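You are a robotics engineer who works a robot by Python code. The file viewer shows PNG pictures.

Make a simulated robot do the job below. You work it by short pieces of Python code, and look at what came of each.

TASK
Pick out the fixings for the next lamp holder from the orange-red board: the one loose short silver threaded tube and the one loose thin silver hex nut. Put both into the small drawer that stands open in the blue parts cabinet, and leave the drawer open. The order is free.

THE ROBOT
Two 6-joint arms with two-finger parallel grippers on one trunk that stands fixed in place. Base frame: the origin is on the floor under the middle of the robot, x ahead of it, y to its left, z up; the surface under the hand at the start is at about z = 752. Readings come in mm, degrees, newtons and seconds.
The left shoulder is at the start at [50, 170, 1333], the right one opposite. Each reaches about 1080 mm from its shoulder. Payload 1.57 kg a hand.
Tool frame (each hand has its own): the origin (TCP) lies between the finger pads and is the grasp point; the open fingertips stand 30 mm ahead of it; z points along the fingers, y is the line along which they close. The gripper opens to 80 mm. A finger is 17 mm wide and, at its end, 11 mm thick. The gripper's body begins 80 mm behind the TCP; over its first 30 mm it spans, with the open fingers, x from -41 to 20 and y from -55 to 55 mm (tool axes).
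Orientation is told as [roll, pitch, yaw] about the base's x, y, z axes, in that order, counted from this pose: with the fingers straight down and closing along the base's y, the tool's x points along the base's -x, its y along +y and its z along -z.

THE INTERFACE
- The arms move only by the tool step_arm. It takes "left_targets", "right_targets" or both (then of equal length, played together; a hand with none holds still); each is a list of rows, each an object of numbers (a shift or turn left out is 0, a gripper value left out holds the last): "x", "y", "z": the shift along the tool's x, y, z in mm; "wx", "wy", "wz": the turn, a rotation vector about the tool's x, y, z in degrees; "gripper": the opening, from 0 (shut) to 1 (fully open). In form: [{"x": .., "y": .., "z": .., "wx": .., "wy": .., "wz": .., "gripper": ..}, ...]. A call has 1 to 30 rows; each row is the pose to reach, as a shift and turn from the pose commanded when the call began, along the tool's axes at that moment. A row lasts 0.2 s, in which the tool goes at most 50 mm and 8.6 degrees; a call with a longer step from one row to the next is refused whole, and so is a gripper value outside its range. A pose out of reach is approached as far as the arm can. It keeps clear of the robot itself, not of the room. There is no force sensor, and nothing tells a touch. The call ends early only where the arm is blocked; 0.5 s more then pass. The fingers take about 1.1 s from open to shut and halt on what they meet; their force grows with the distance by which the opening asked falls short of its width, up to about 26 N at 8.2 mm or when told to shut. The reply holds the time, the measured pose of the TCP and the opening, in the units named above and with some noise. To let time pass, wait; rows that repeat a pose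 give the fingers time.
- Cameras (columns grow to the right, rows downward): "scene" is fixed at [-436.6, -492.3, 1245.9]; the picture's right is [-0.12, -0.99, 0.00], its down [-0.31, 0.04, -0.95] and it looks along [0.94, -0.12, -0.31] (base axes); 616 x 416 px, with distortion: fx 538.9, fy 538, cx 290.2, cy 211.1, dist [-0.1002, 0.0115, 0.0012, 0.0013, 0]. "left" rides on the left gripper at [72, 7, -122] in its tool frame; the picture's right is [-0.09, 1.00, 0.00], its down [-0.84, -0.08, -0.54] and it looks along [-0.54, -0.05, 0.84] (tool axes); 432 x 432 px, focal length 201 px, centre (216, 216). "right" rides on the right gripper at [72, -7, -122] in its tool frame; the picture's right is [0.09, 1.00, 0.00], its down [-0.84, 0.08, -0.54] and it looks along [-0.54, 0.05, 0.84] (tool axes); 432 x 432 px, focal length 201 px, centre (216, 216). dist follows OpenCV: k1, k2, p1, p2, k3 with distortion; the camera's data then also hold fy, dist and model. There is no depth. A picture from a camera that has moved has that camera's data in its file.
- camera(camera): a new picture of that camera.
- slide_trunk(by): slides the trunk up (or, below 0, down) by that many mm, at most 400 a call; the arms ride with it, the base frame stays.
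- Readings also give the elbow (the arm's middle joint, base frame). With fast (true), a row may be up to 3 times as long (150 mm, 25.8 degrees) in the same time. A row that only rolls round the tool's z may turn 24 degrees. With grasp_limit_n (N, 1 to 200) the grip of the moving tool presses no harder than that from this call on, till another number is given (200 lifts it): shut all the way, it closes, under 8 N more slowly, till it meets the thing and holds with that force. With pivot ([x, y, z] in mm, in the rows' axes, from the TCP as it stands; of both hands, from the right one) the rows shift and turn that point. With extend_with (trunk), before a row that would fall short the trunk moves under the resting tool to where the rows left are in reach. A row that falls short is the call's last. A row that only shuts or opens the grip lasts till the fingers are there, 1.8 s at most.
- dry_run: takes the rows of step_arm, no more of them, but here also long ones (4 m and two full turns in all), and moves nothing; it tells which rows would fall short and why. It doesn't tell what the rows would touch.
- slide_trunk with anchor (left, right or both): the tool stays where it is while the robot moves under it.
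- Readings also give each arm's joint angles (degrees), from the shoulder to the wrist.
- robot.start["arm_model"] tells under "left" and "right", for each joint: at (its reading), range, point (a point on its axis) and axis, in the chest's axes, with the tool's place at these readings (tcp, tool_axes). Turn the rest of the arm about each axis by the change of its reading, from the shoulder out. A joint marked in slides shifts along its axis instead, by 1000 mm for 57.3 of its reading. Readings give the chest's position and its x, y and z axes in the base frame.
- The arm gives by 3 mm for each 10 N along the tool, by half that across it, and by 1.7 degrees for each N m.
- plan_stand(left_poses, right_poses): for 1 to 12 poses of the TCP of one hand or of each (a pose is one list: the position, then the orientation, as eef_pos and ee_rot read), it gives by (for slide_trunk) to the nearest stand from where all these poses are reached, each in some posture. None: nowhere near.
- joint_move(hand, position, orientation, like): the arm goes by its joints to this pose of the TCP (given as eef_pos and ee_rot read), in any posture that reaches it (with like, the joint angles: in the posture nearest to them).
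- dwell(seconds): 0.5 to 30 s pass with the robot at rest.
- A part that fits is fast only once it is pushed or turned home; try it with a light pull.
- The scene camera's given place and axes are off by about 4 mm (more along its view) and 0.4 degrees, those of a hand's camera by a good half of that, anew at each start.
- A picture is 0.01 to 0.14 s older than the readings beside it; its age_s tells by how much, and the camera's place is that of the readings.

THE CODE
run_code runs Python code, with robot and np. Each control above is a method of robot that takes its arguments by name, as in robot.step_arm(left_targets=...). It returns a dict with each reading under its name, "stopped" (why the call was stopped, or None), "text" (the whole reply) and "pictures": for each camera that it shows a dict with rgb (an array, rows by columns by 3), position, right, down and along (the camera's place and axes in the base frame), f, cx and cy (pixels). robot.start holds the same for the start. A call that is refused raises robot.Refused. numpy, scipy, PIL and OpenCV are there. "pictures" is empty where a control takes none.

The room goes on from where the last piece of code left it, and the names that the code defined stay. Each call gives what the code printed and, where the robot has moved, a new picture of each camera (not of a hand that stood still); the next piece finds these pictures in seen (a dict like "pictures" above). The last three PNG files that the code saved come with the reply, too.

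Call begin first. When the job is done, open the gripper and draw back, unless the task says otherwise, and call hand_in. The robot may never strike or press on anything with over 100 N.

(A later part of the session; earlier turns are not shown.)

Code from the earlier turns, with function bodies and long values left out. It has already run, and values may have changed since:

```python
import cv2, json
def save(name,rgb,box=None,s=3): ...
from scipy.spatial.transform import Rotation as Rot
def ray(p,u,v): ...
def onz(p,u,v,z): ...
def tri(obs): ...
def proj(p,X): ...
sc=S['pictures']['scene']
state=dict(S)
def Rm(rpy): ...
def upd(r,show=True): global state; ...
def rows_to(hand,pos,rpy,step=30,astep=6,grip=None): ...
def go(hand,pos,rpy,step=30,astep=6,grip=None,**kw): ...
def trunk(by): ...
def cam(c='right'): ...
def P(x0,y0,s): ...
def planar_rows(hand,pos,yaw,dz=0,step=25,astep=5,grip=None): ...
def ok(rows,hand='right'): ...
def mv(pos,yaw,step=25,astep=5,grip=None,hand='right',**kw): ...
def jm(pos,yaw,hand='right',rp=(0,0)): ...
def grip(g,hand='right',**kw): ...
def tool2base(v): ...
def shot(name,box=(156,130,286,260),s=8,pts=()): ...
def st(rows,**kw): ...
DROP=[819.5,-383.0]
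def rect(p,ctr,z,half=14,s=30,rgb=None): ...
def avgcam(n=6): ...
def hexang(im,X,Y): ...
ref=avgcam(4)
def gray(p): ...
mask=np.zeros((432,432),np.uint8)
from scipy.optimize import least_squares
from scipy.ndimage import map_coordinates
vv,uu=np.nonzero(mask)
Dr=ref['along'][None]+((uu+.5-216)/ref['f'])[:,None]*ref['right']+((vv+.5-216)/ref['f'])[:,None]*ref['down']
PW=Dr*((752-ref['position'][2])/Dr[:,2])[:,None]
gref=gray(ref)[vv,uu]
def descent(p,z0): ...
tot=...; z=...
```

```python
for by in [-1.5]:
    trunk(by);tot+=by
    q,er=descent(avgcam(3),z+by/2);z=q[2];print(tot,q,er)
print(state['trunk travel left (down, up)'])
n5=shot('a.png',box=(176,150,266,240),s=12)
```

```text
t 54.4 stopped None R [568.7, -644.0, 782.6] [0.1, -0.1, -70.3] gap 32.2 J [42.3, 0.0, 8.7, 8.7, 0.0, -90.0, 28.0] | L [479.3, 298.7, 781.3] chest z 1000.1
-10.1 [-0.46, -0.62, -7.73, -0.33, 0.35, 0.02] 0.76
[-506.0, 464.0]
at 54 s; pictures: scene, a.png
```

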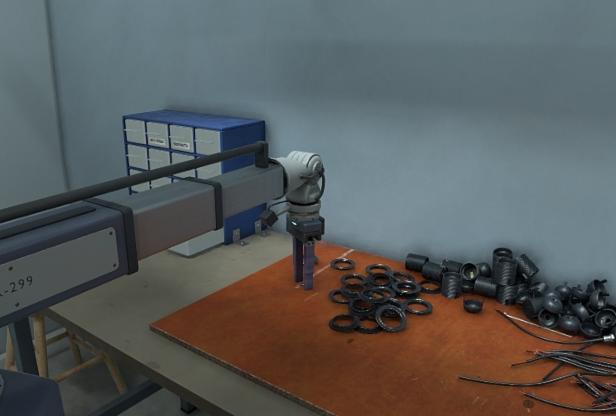

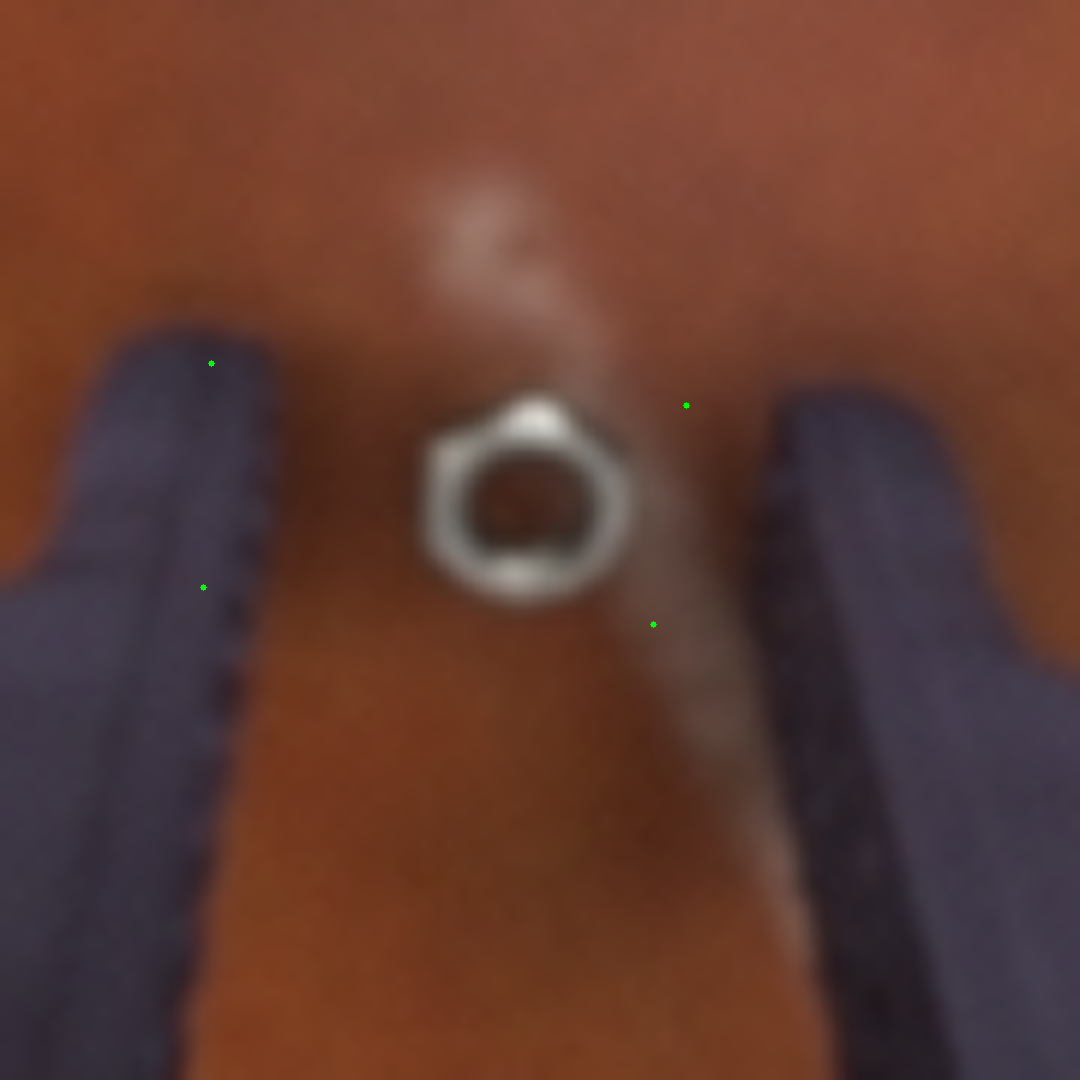

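```python
for by in [1.5]:
    trunk(by);tot+=by
    q,er=descent(avgcam(3),z);z=q[2];print(tot,q,er)
if z<-7.2:
    r=grip(0.24)
    r=grip(0.0,grasp_limit_n=10)
    upd(robot.dwell(seconds=0.5))
n6=shot('a.png',box=(176,150,266,240),s=12)
```

```text
t 55.0 stopped None R [568.7, -644.0, 782.6] [0.1, -0.1, -70.3] gap 32.2 J [42.3, 0.0, 8.7, 8.7, -0.1, -90.0, 28.0] | L [479.1, 298.1, 782.1] chest z 1000.6
-8.6 [-0.48, -0.57, -7.74, -0.27, 0.37, 0.02] 0.77
t 56.0 stopped stopped in row 1 (right hand): the arm was blocked; the commanded pose is now the measured one R [568.6, -643.8, 782.6] [0.1, 0.0, -70.3] gap 28.1 J [42.3, 0.0, 8.7, 8.7, 0.0, -90.0, 28.0] | L [479.1, 298.3, 782.0] chest z 1000.6
t 57.0 stopped stopped in row 1 (right hand): the arm was blocked; the commanded pose is now the measured one R [568.3, -643.7, 782.6] [0.1, 0.0, -70.3] gap 24.0 J [42.3, 0.0, 8.7, 8.7, 0.0, -90.0, 28.0] | L [479.1, 298.2, 782.1] chest z 1000.6
t 57.5 stopped None R [568.3, -643.7, 782.6] [0.1, 0.0, -70.3] gap 24.0 J [42.3, 0.0, 8.7, 8.7, 0.0, -90.0, 28.0] | L [479.1, 298.2, 782.1] chest z 1000.6
at 57 s; pictures: scene, right, a.png
```

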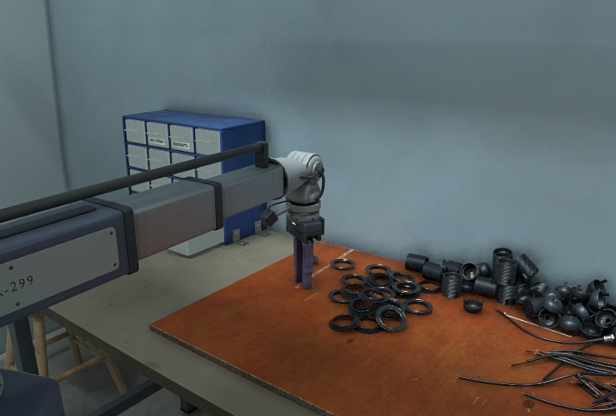

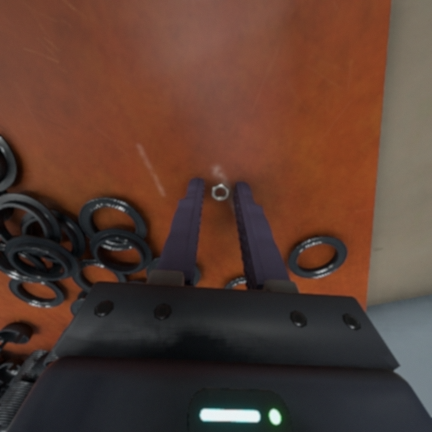

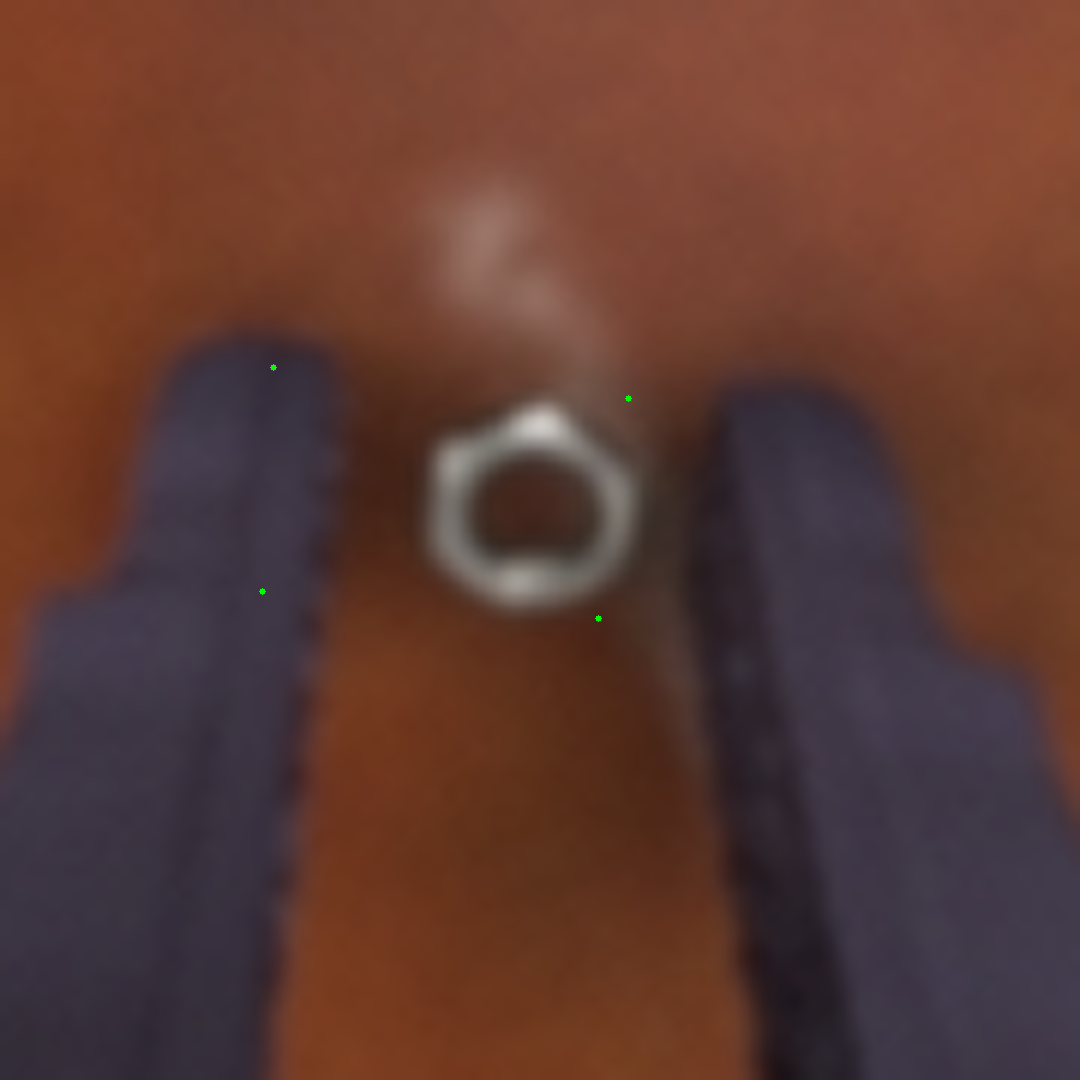

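```python
q,er=descent(avgcam(3),z);z=q[2];print(tot,q,er)
for i in range(4):
    trunk(1.0);tot+=1
    q,er=descent(avgcam(3),z);z=q[2];print(tot,q,er,state['trunk travel left (down, up)'])
    if z>-7.6:break
n6=shot('a.png',box=(176,150,266,240),s=12)
```

```text
-8.6 [-0.9, -0.51, -7.66, -0.55, 0.35, 0.13] 1.17
t 58.0 stopped None R [568.3, -643.8, 782.6] [0.1, 0.0, -70.3] gap 24.0 J [42.3, 0.0, 8.7, 8.7, 0.0, -90.0, 28.0] | L [479.3, 298.3, 782.6] chest z 1002.0
-7.6 [-0.83, -0.63, -7.59, -0.71, 0.26, 0.14] 1.22 [-508.0, 462.0]
at 58 s; pictures: scene, a.png
```

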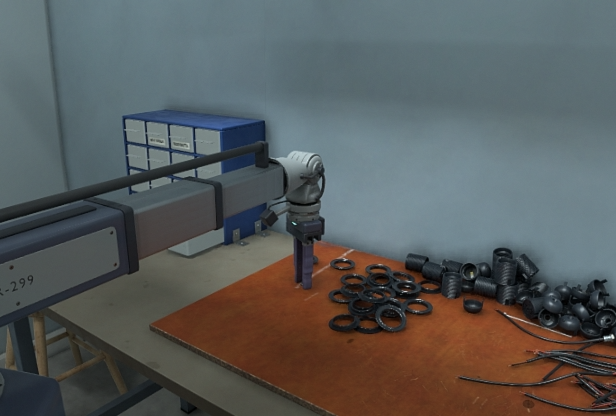

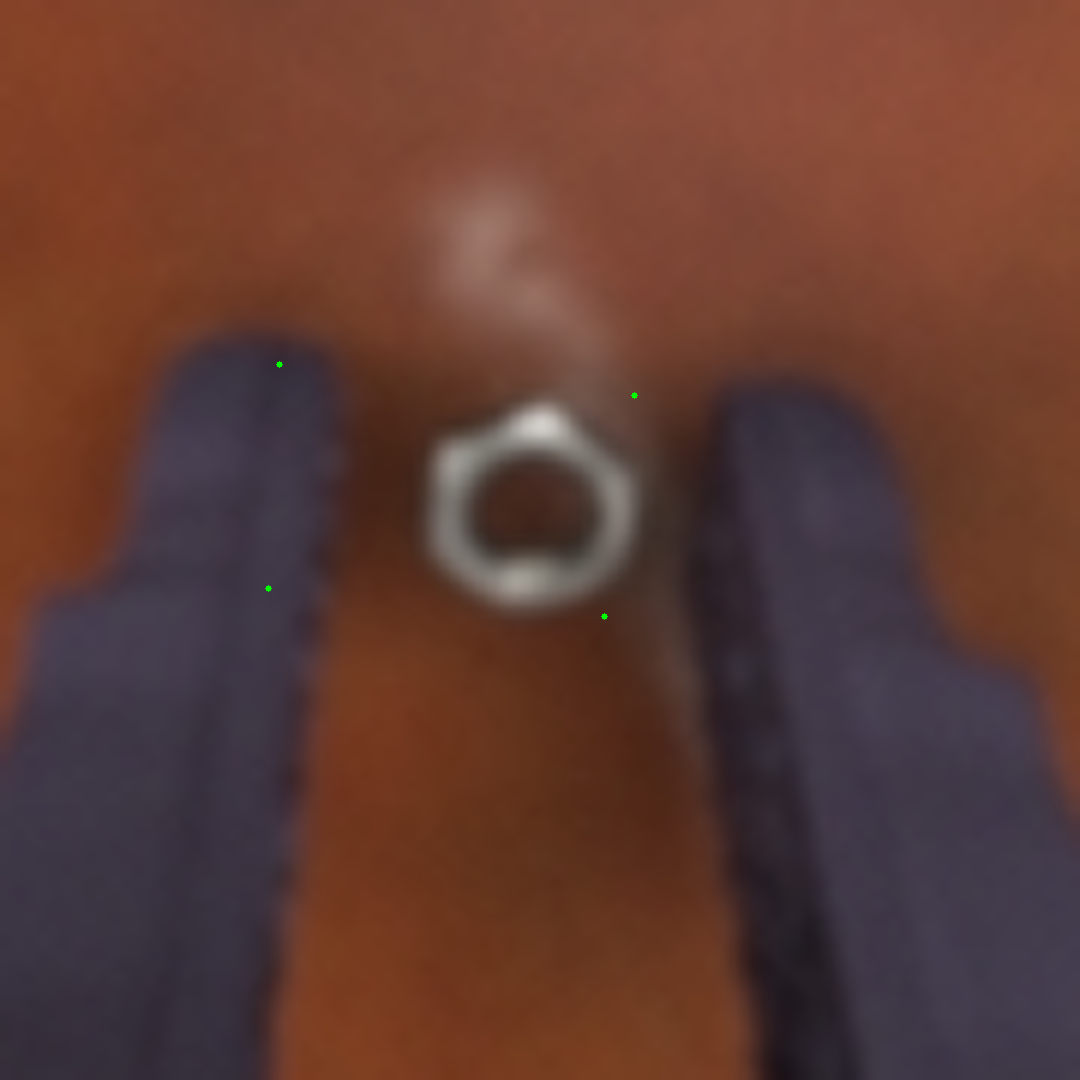

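```python
trunk(0.5);tot+=.5
q,er=descent(avgcam(3),z);z=q[2];print(tot,q,er,state['trunk travel left (down, up)'])
if z<-6.6:
    r=grip(0.0,grasp_limit_n=10)
    upd(robot.dwell(seconds=0.5))
n6=shot('a.png',box=(176,150,266,240),s=12)
```

```text
t 58.5 stopped None R [568.3, -643.8, 782.6] [0.1, 0.0, -70.3] gap 24.0 J [42.3, 0.0, 8.7, 8.7, 0.0, -90.0, 28.0] | L [480.1, 299.0, 783.3] chest z 1002.1
-7.1 [-0.84, -0.57, -7.6, -0.64, 0.28, 0.14] 1.16 [-508.0, 462.0]
t 59.6 stopped None R [568.9, -643.9, 782.6] [0.1, 0.0, -70.3] gap 12.5 J [42.3, 0.0, 8.7, 8.7, 0.0, -90.0, 28.0] | L [480.2, 299.0, 783.3] chest z 1002.2
t 60.2 stopped None R [568.9, -643.9, 782.6] [0.1, 0.0, -70.3] gap 12.4 J [42.3, 0.0, 8.7, 8.7, 0.0, -90.0, 28.0] | L [480.2, 299.0, 783.3] chest z 1002.2
at 60 s; pictures: scene, right, a.png
```

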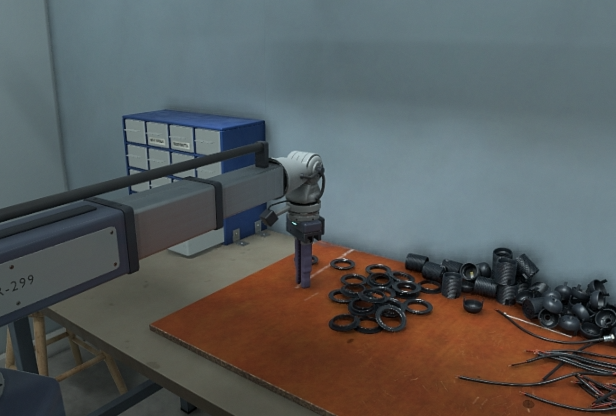

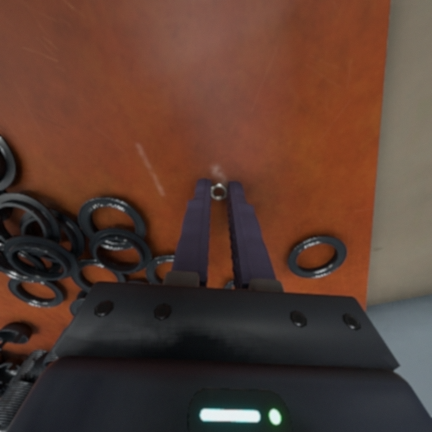

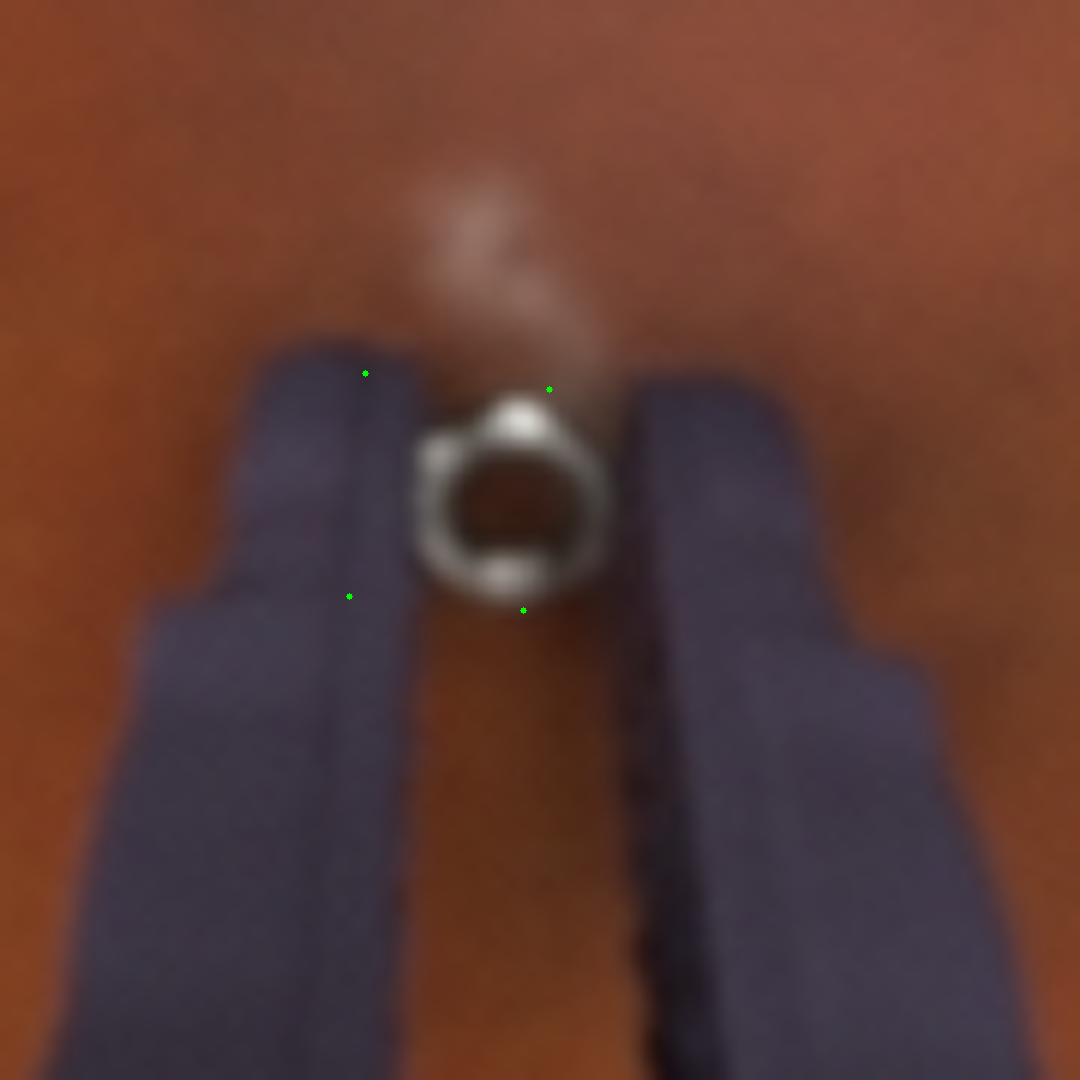

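```python
trunk(8)
trunk(17)
upd(robot.dwell(seconds=1.0))
n7=shot('a.png',box=(176,150,266,240),s=12)
save('b.png',cam('scene')['rgb'],(275,250,335,300),14)
```

```text
t 60.8 stopped None R [570.0, -643.6, 790.9] [0.1, 0.0, -70.3] gap 12.4 J [42.3, 0.0, 8.7, 8.7, 0.0, -90.0, 28.0] | L [480.5, 297.2, 791.9] chest z 1011.1
t 61.8 stopped None R [568.9, -643.5, 807.6] [0.1, 0.0, -70.3] gap 12.4 J [42.3, 0.0, 8.7, 8.7, 0.0, -90.0, 27.9] | L [480.7, 296.3, 807.8] chest z 1028.4
t 62.8 stopped None R [568.9, -643.6, 807.6] [0.1, 0.0, -70.3] gap 12.4 J [42.4, 0.0, 8.7, 8.7, 0.0, -90.0, 27.9] | L [480.6, 296.3, 807.8] chest z 1028.4
at 63 s; pictures: scene, right, left, a.png, b.png
```

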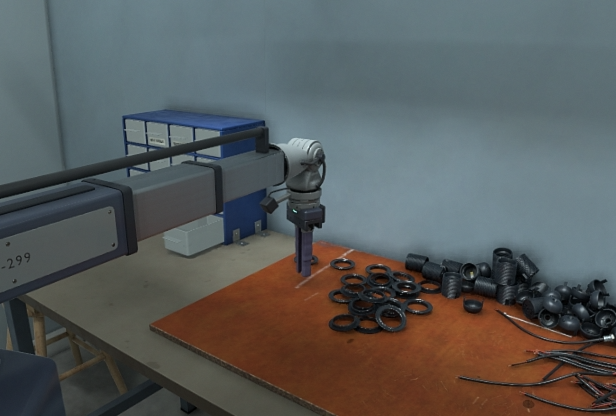

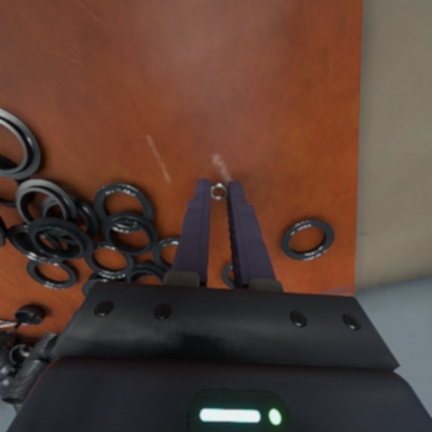

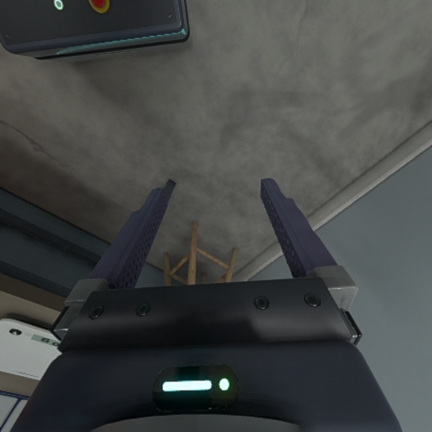

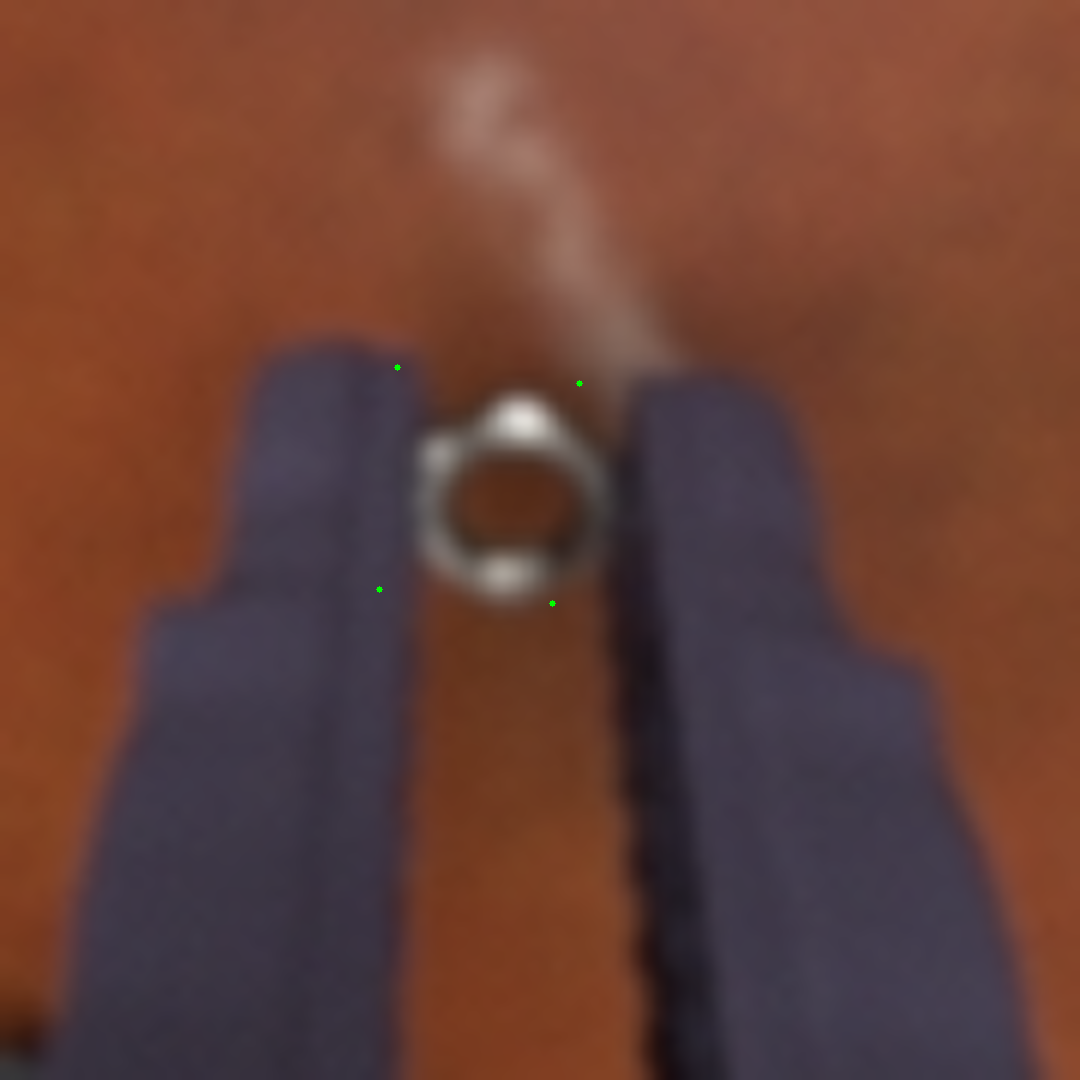

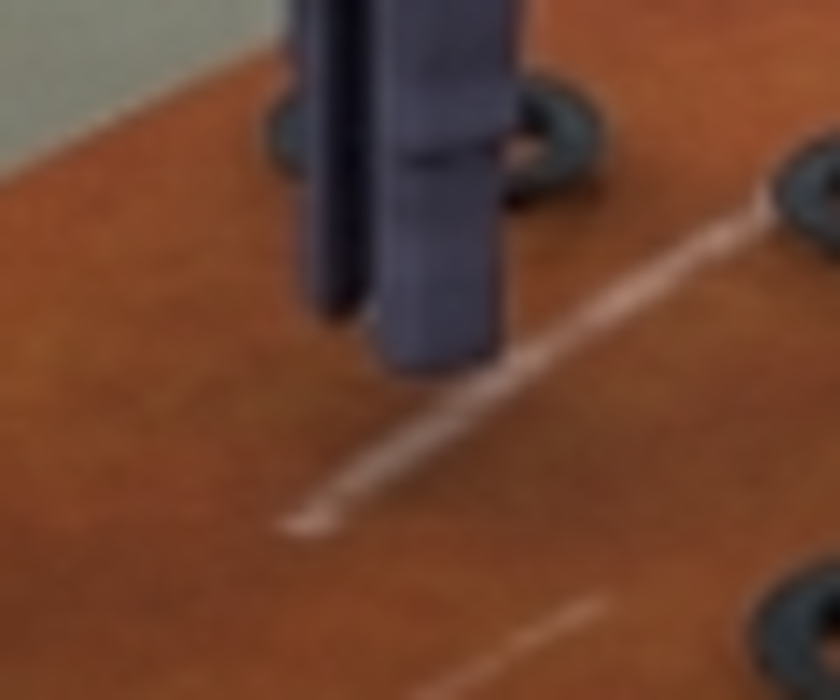

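```python
trunk(75)
jm([660,-500],-55)
jm([765,-335],-45)
NUTDROP=np.array(DROP)+9*np.array([0.707,0.707])
jm(NUTDROP,-45)
trunk(-35)
n8=shot('a.png',box=(116,80,316,290),s=5)
```

```text
t 64.2 stopped None R [569.6, -643.7, 882.5] [0.1, 0.0, -70.3] gap 12.4 J [42.3, 0.0, 8.7, 8.7, 0.0, -90.0, 28.0] | L [480.0, 298.1, 881.7] chest z 1102.3
t 65.6 stopped None R [659.5, -500.0, 881.3] [0.1, -0.1, -54.9] gap 12.4 J [28.4, 0.0, 8.4, 8.4, 0.1, -89.8, 26.5] | L [479.9, 298.1, 881.7] chest z 1102.4
t 67.0 stopped None R [765.4, -334.5, 882.4] [-0.3, 0.1, -45.1] gap 12.4 J [12.9, 0.0, 9.6, 9.6, -0.2, -90.1, 32.3] | L [480.0, 298.2, 881.6] chest z 1102.4
t 68.0 stopped None R [827.1, -377.8, 881.7] [-0.1, 0.1, -45.2] gap 12.4 J [14.9, 0.0, 11.6, 11.6, -0.1, -90.2, 30.3] | L [480.0, 297.9, 881.5] chest z 1102.4
t 69.1 stopped None R [826.0, -376.6, 847.6] [-0.1, 0.0, -45.2] gap 12.4 J [14.9, 0.0, 11.5, 11.5, -0.1, -90.0, 30.3] | L [480.7, 298.6, 847.8] chest z 1067.8
at 69 s; pictures: scene, right, left, a.png
```

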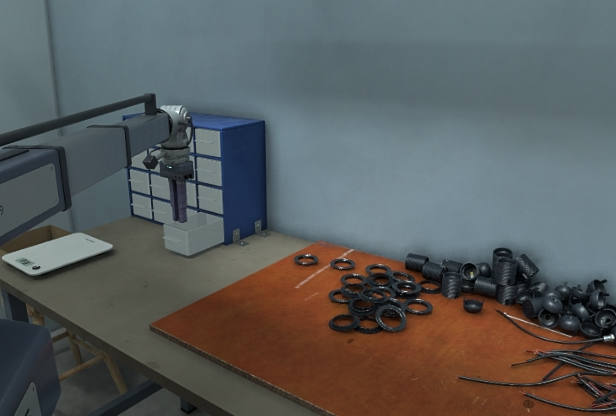

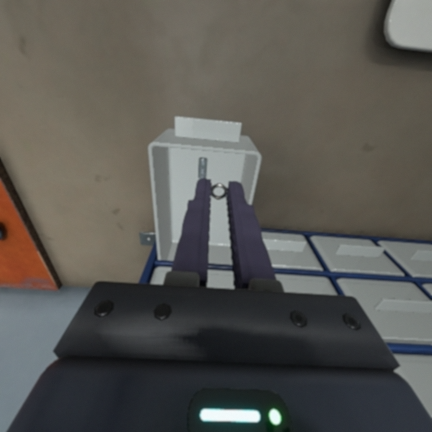

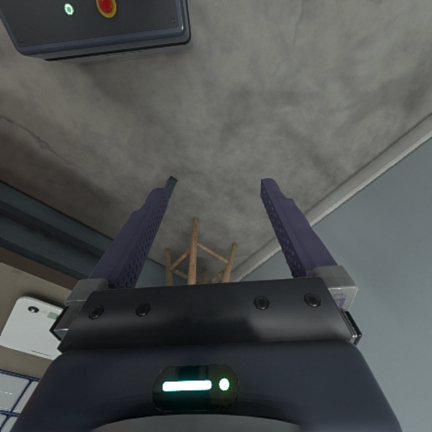

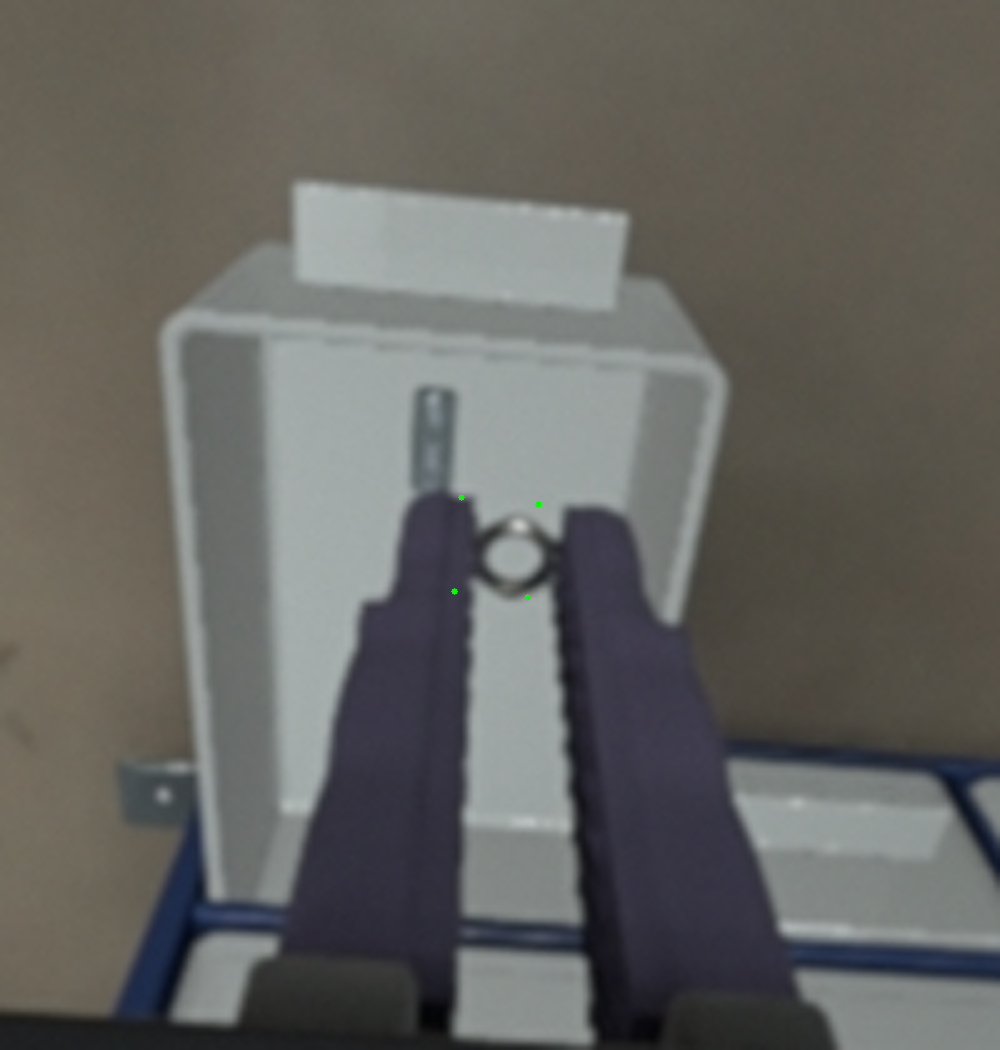

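```python
st([dict(y=-2)])
trunk(-30)
n9=shot('a.png',box=(116,80,316,290),s=5)
trunk(-26)
r=grip(0.225)
upd(robot.dwell(seconds=1.0))
trunk(30)
n10=shot('b.png',box=(116,80,316,290),s=5)
```

```text
t 69.7 stopped None R [825.2, -377.4, 846.6] [-0.1, 0.0, -45.2] gap 12.4 J [15.0, 0.0, 11.5, 11.5, -0.1, -90.0, 30.2] | L [480.8, 298.5, 847.7] chest z 1067.8
t 70.5 stopped None R [824.9, -378.0, 815.5] [-0.1, 0.0, -45.2] gap 12.4 J [15.0, 0.0, 11.5, 11.5, -0.1, -90.0, 30.2] | L [480.1, 298.0, 817.0] chest z 1038.3
t 71.4 stopped None R [824.3, -378.4, 790.2] [-0.1, 0.0, -45.2] gap 12.4 J [15.0, 0.0, 11.5, 11.5, -0.2, -90.1, 30.2] | L [480.5, 298.1, 791.7] chest z 1010.8
t 72.1 stopped None R [824.3, -378.3, 790.4] [-0.1, 0.0, -45.2] gap 18.7 J [15.0, 0.0, 11.5, 11.5, -0.2, -90.1, 30.2] | L [480.5, 298.1, 791.8] chest z 1011.0
t 73.1 stopped None R [824.3, -378.4, 790.3] [-0.1, 0.0, -45.2] gap 18.7 J [15.0, 0.0, 11.5, 11.5, -0.2, -90.1, 30.2] | L [480.6, 298.1, 791.8] chest z 1011.0
t 74.1 stopped None R [824.4, -379.2, 821.1] [-0.1, 0.0, -45.2] gap 18.7 J [15.0, 0.0, 11.5, 11.5, -0.2, -90.1, 30.2] | L [479.8, 298.3, 822.0] chest z 1041.2
at 74 s; pictures: scene, right, left, a.png, b.png
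```

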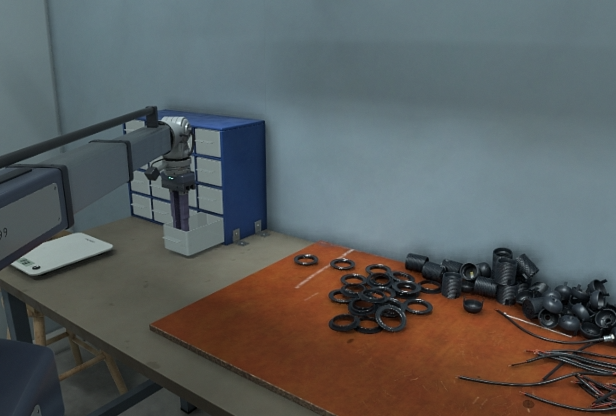

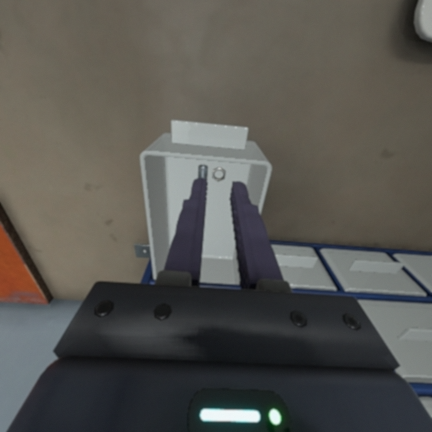

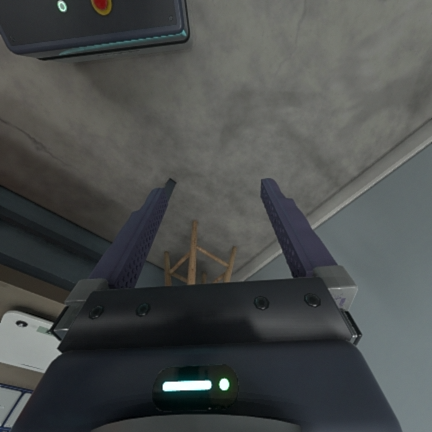

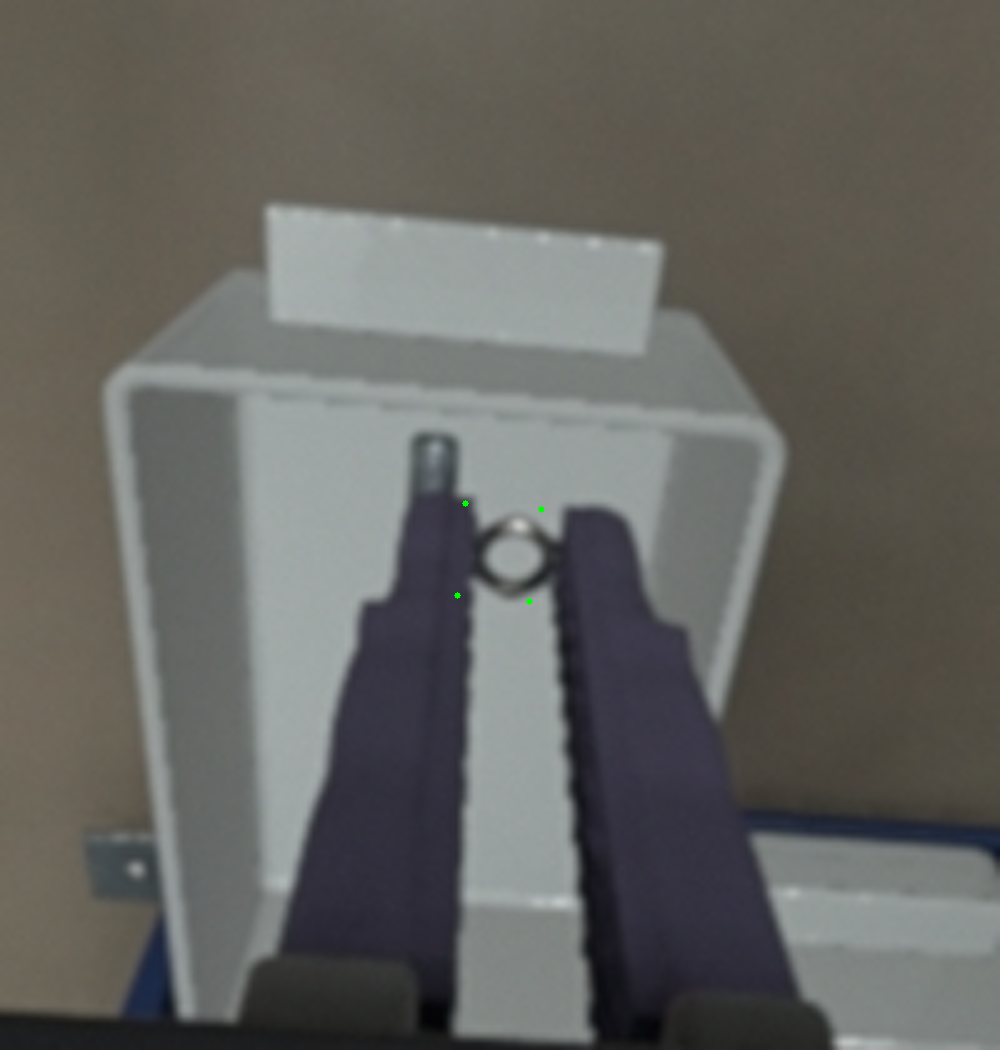

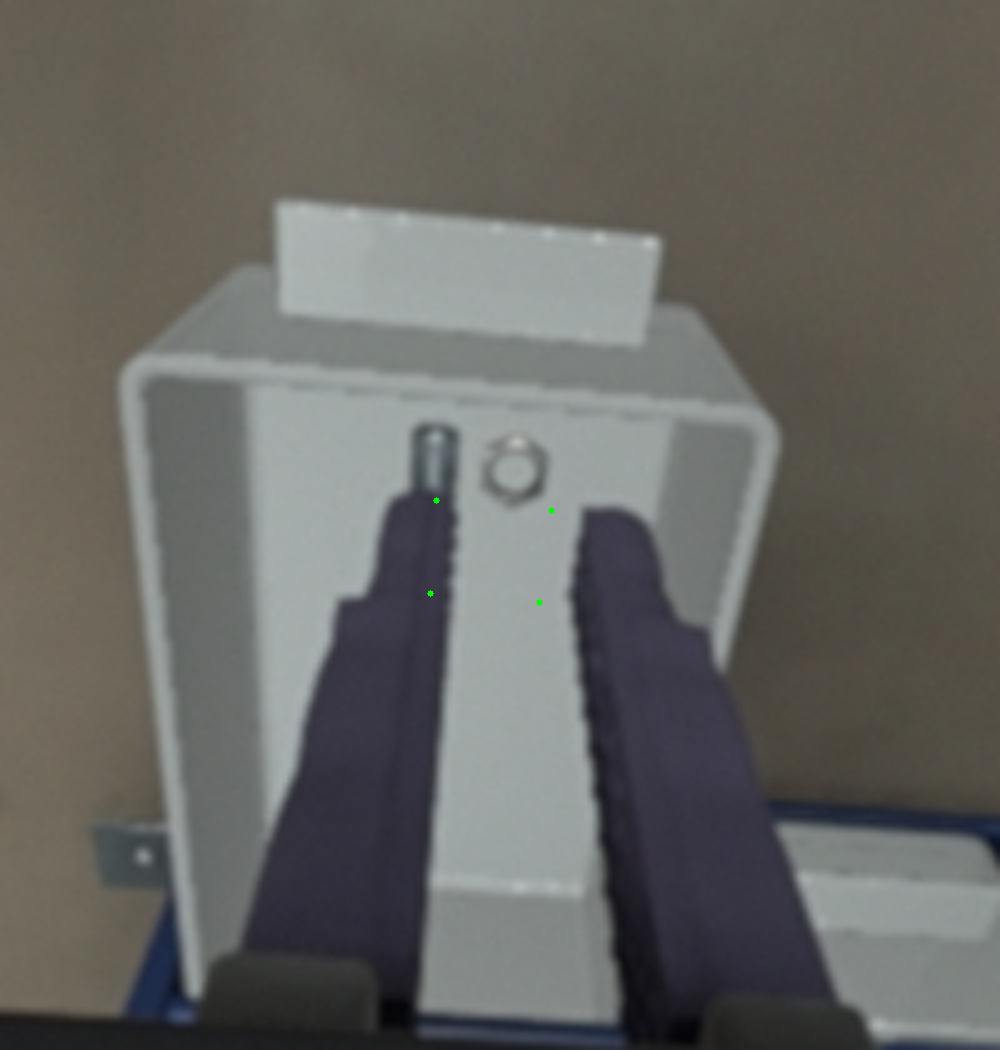

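```python
trunk(110)
jm([795,-355],-45)
grip(1.0,grasp_limit_n=200)
pf=cam();save('a.png',pf['rgb'],(136,110,306,280),6)
trunk(180)
jm([560,-400],-30)
upd(robot.dwell(seconds=1.0))
sf=cam('scene')
df=np.abs(cv2.GaussianBlur(sf['rgb'].astype(np.float32),(0,0),1)-cv2.GaussianBlur(sc['rgb'].astype(np.float32),(0,0),1))
save('b.png',np.clip(df*5,0,255).astype(np.uint8),None,2)
```

```text
t 76.0 stopped None R [825.1, -377.5, 931.3] [-0.1, 0.0, -45.2] gap 18.7 J [15.0, 0.0, 11.5, 11.5, -0.2, -90.1, 30.2] | L [480.1, 297.5, 930.6] chest z 1151.1
t 76.7 stopped None R [794.3, -353.7, 931.5] [-0.2, -0.1, -45.1] gap 18.7 J [13.8, 0.0, 10.5, 10.5, -0.2, -90.0, 31.3] | L [479.7, 297.7, 930.8] chest z 1151.2
t 77.8 stopped None R [795.3, -354.2, 931.3] [-0.4, 0.0, -45.2] gap 79.9 J [13.8, 0.0, 10.5, 10.5, -0.2, -90.1, 31.3] | L [480.0, 297.6, 930.7] chest z 1151.2
t 80.5 stopped None R [796.1, -355.8, 1110.5] [-0.3, 0.0, -45.2] gap 79.9 J [13.9, 0.0, 10.5, 10.5, -0.2, -90.1, 31.3] | L [479.3, 296.9, 1110.5] chest z 1331.1
t 82.0 stopped None R [559.8, -399.3, 1111.4] [0.0, 0.0, -29.9] gap 79.9 J [24.2, 0.0, 4.6, 4.6, 0.0, -90.1, 5.6] | L [480.7, 298.4, 1111.7] chest z 1332.0
t 83.0 stopped None R [559.7, -399.6, 1111.5] [0.0, 0.0, -29.9] gap 79.9 J [24.2, 0.0, 4.6, 4.6, 0.0, -90.1, 5.7] | L [480.3, 298.5, 1111.8] chest z 1332.0
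at 83 s; pictures: scene, right, left, a.png, b.png
```

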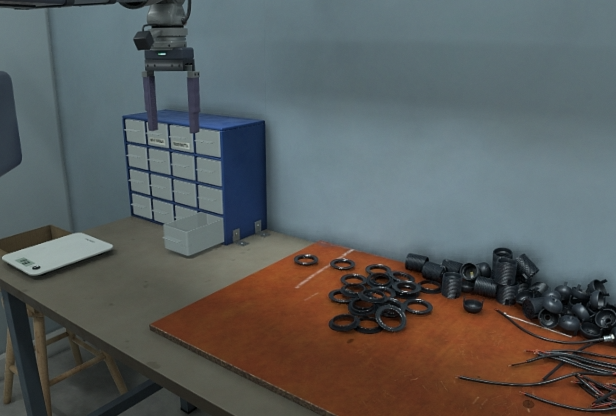

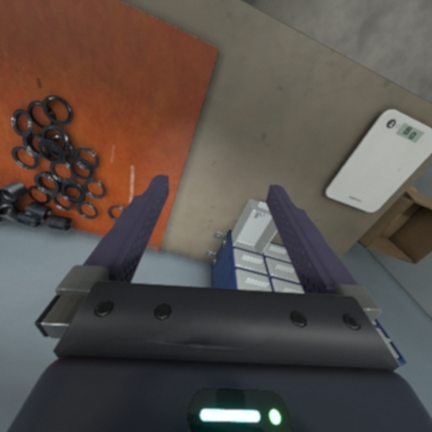

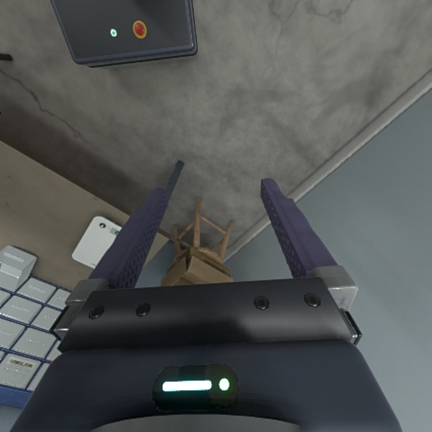

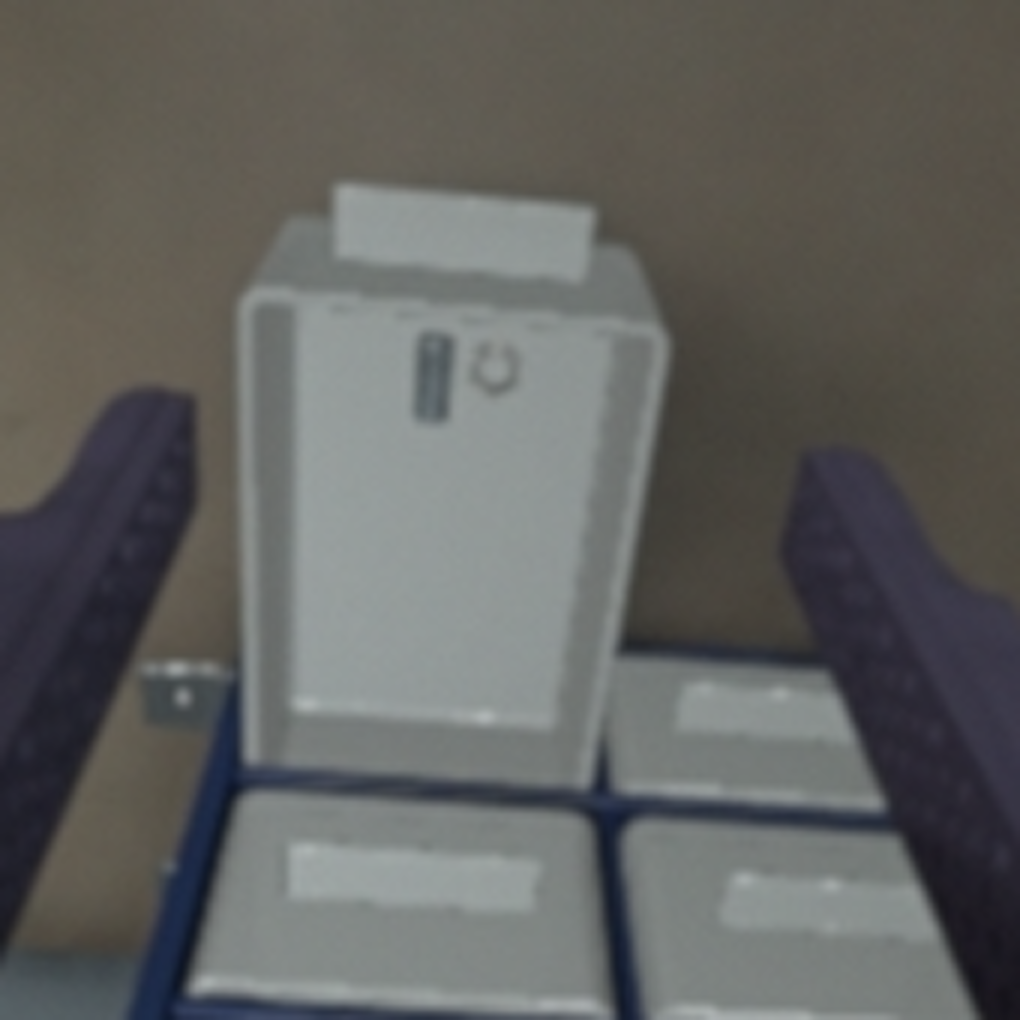

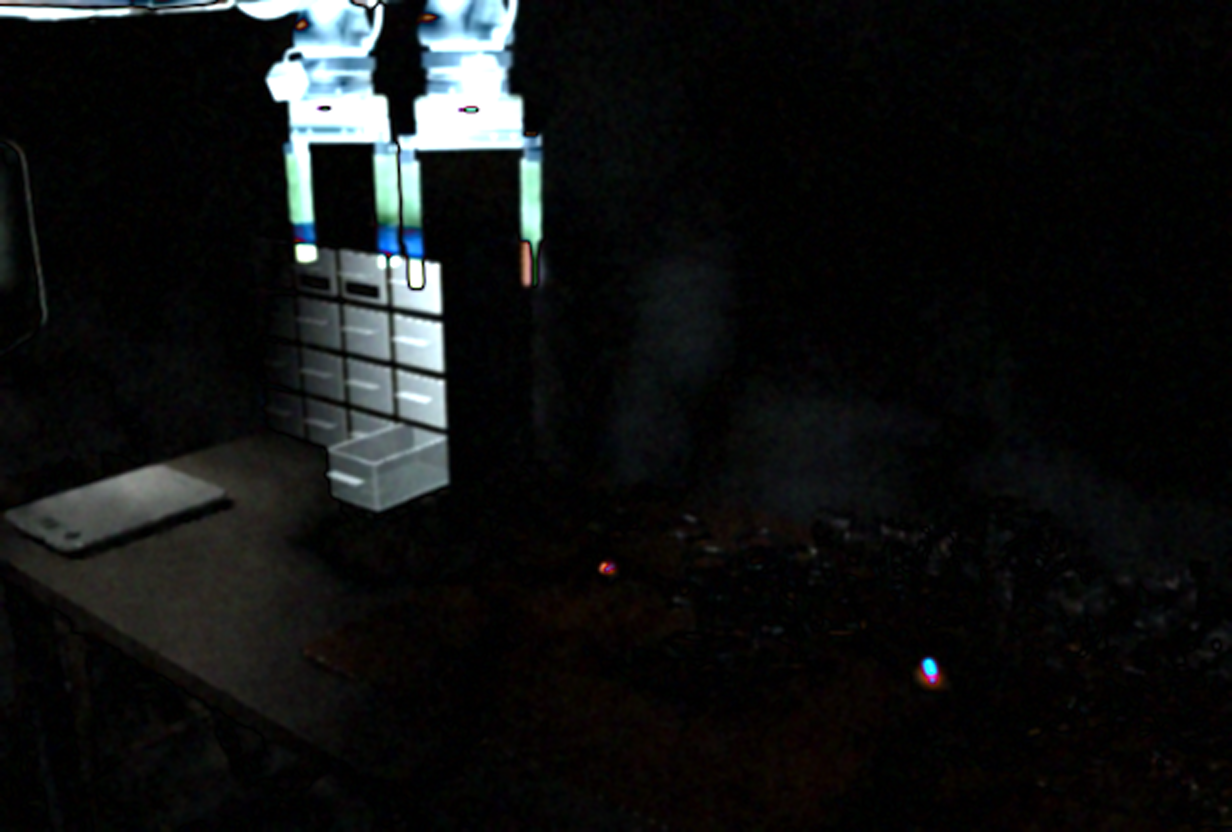

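Request:
hand_in()

```text
Handed in.
```

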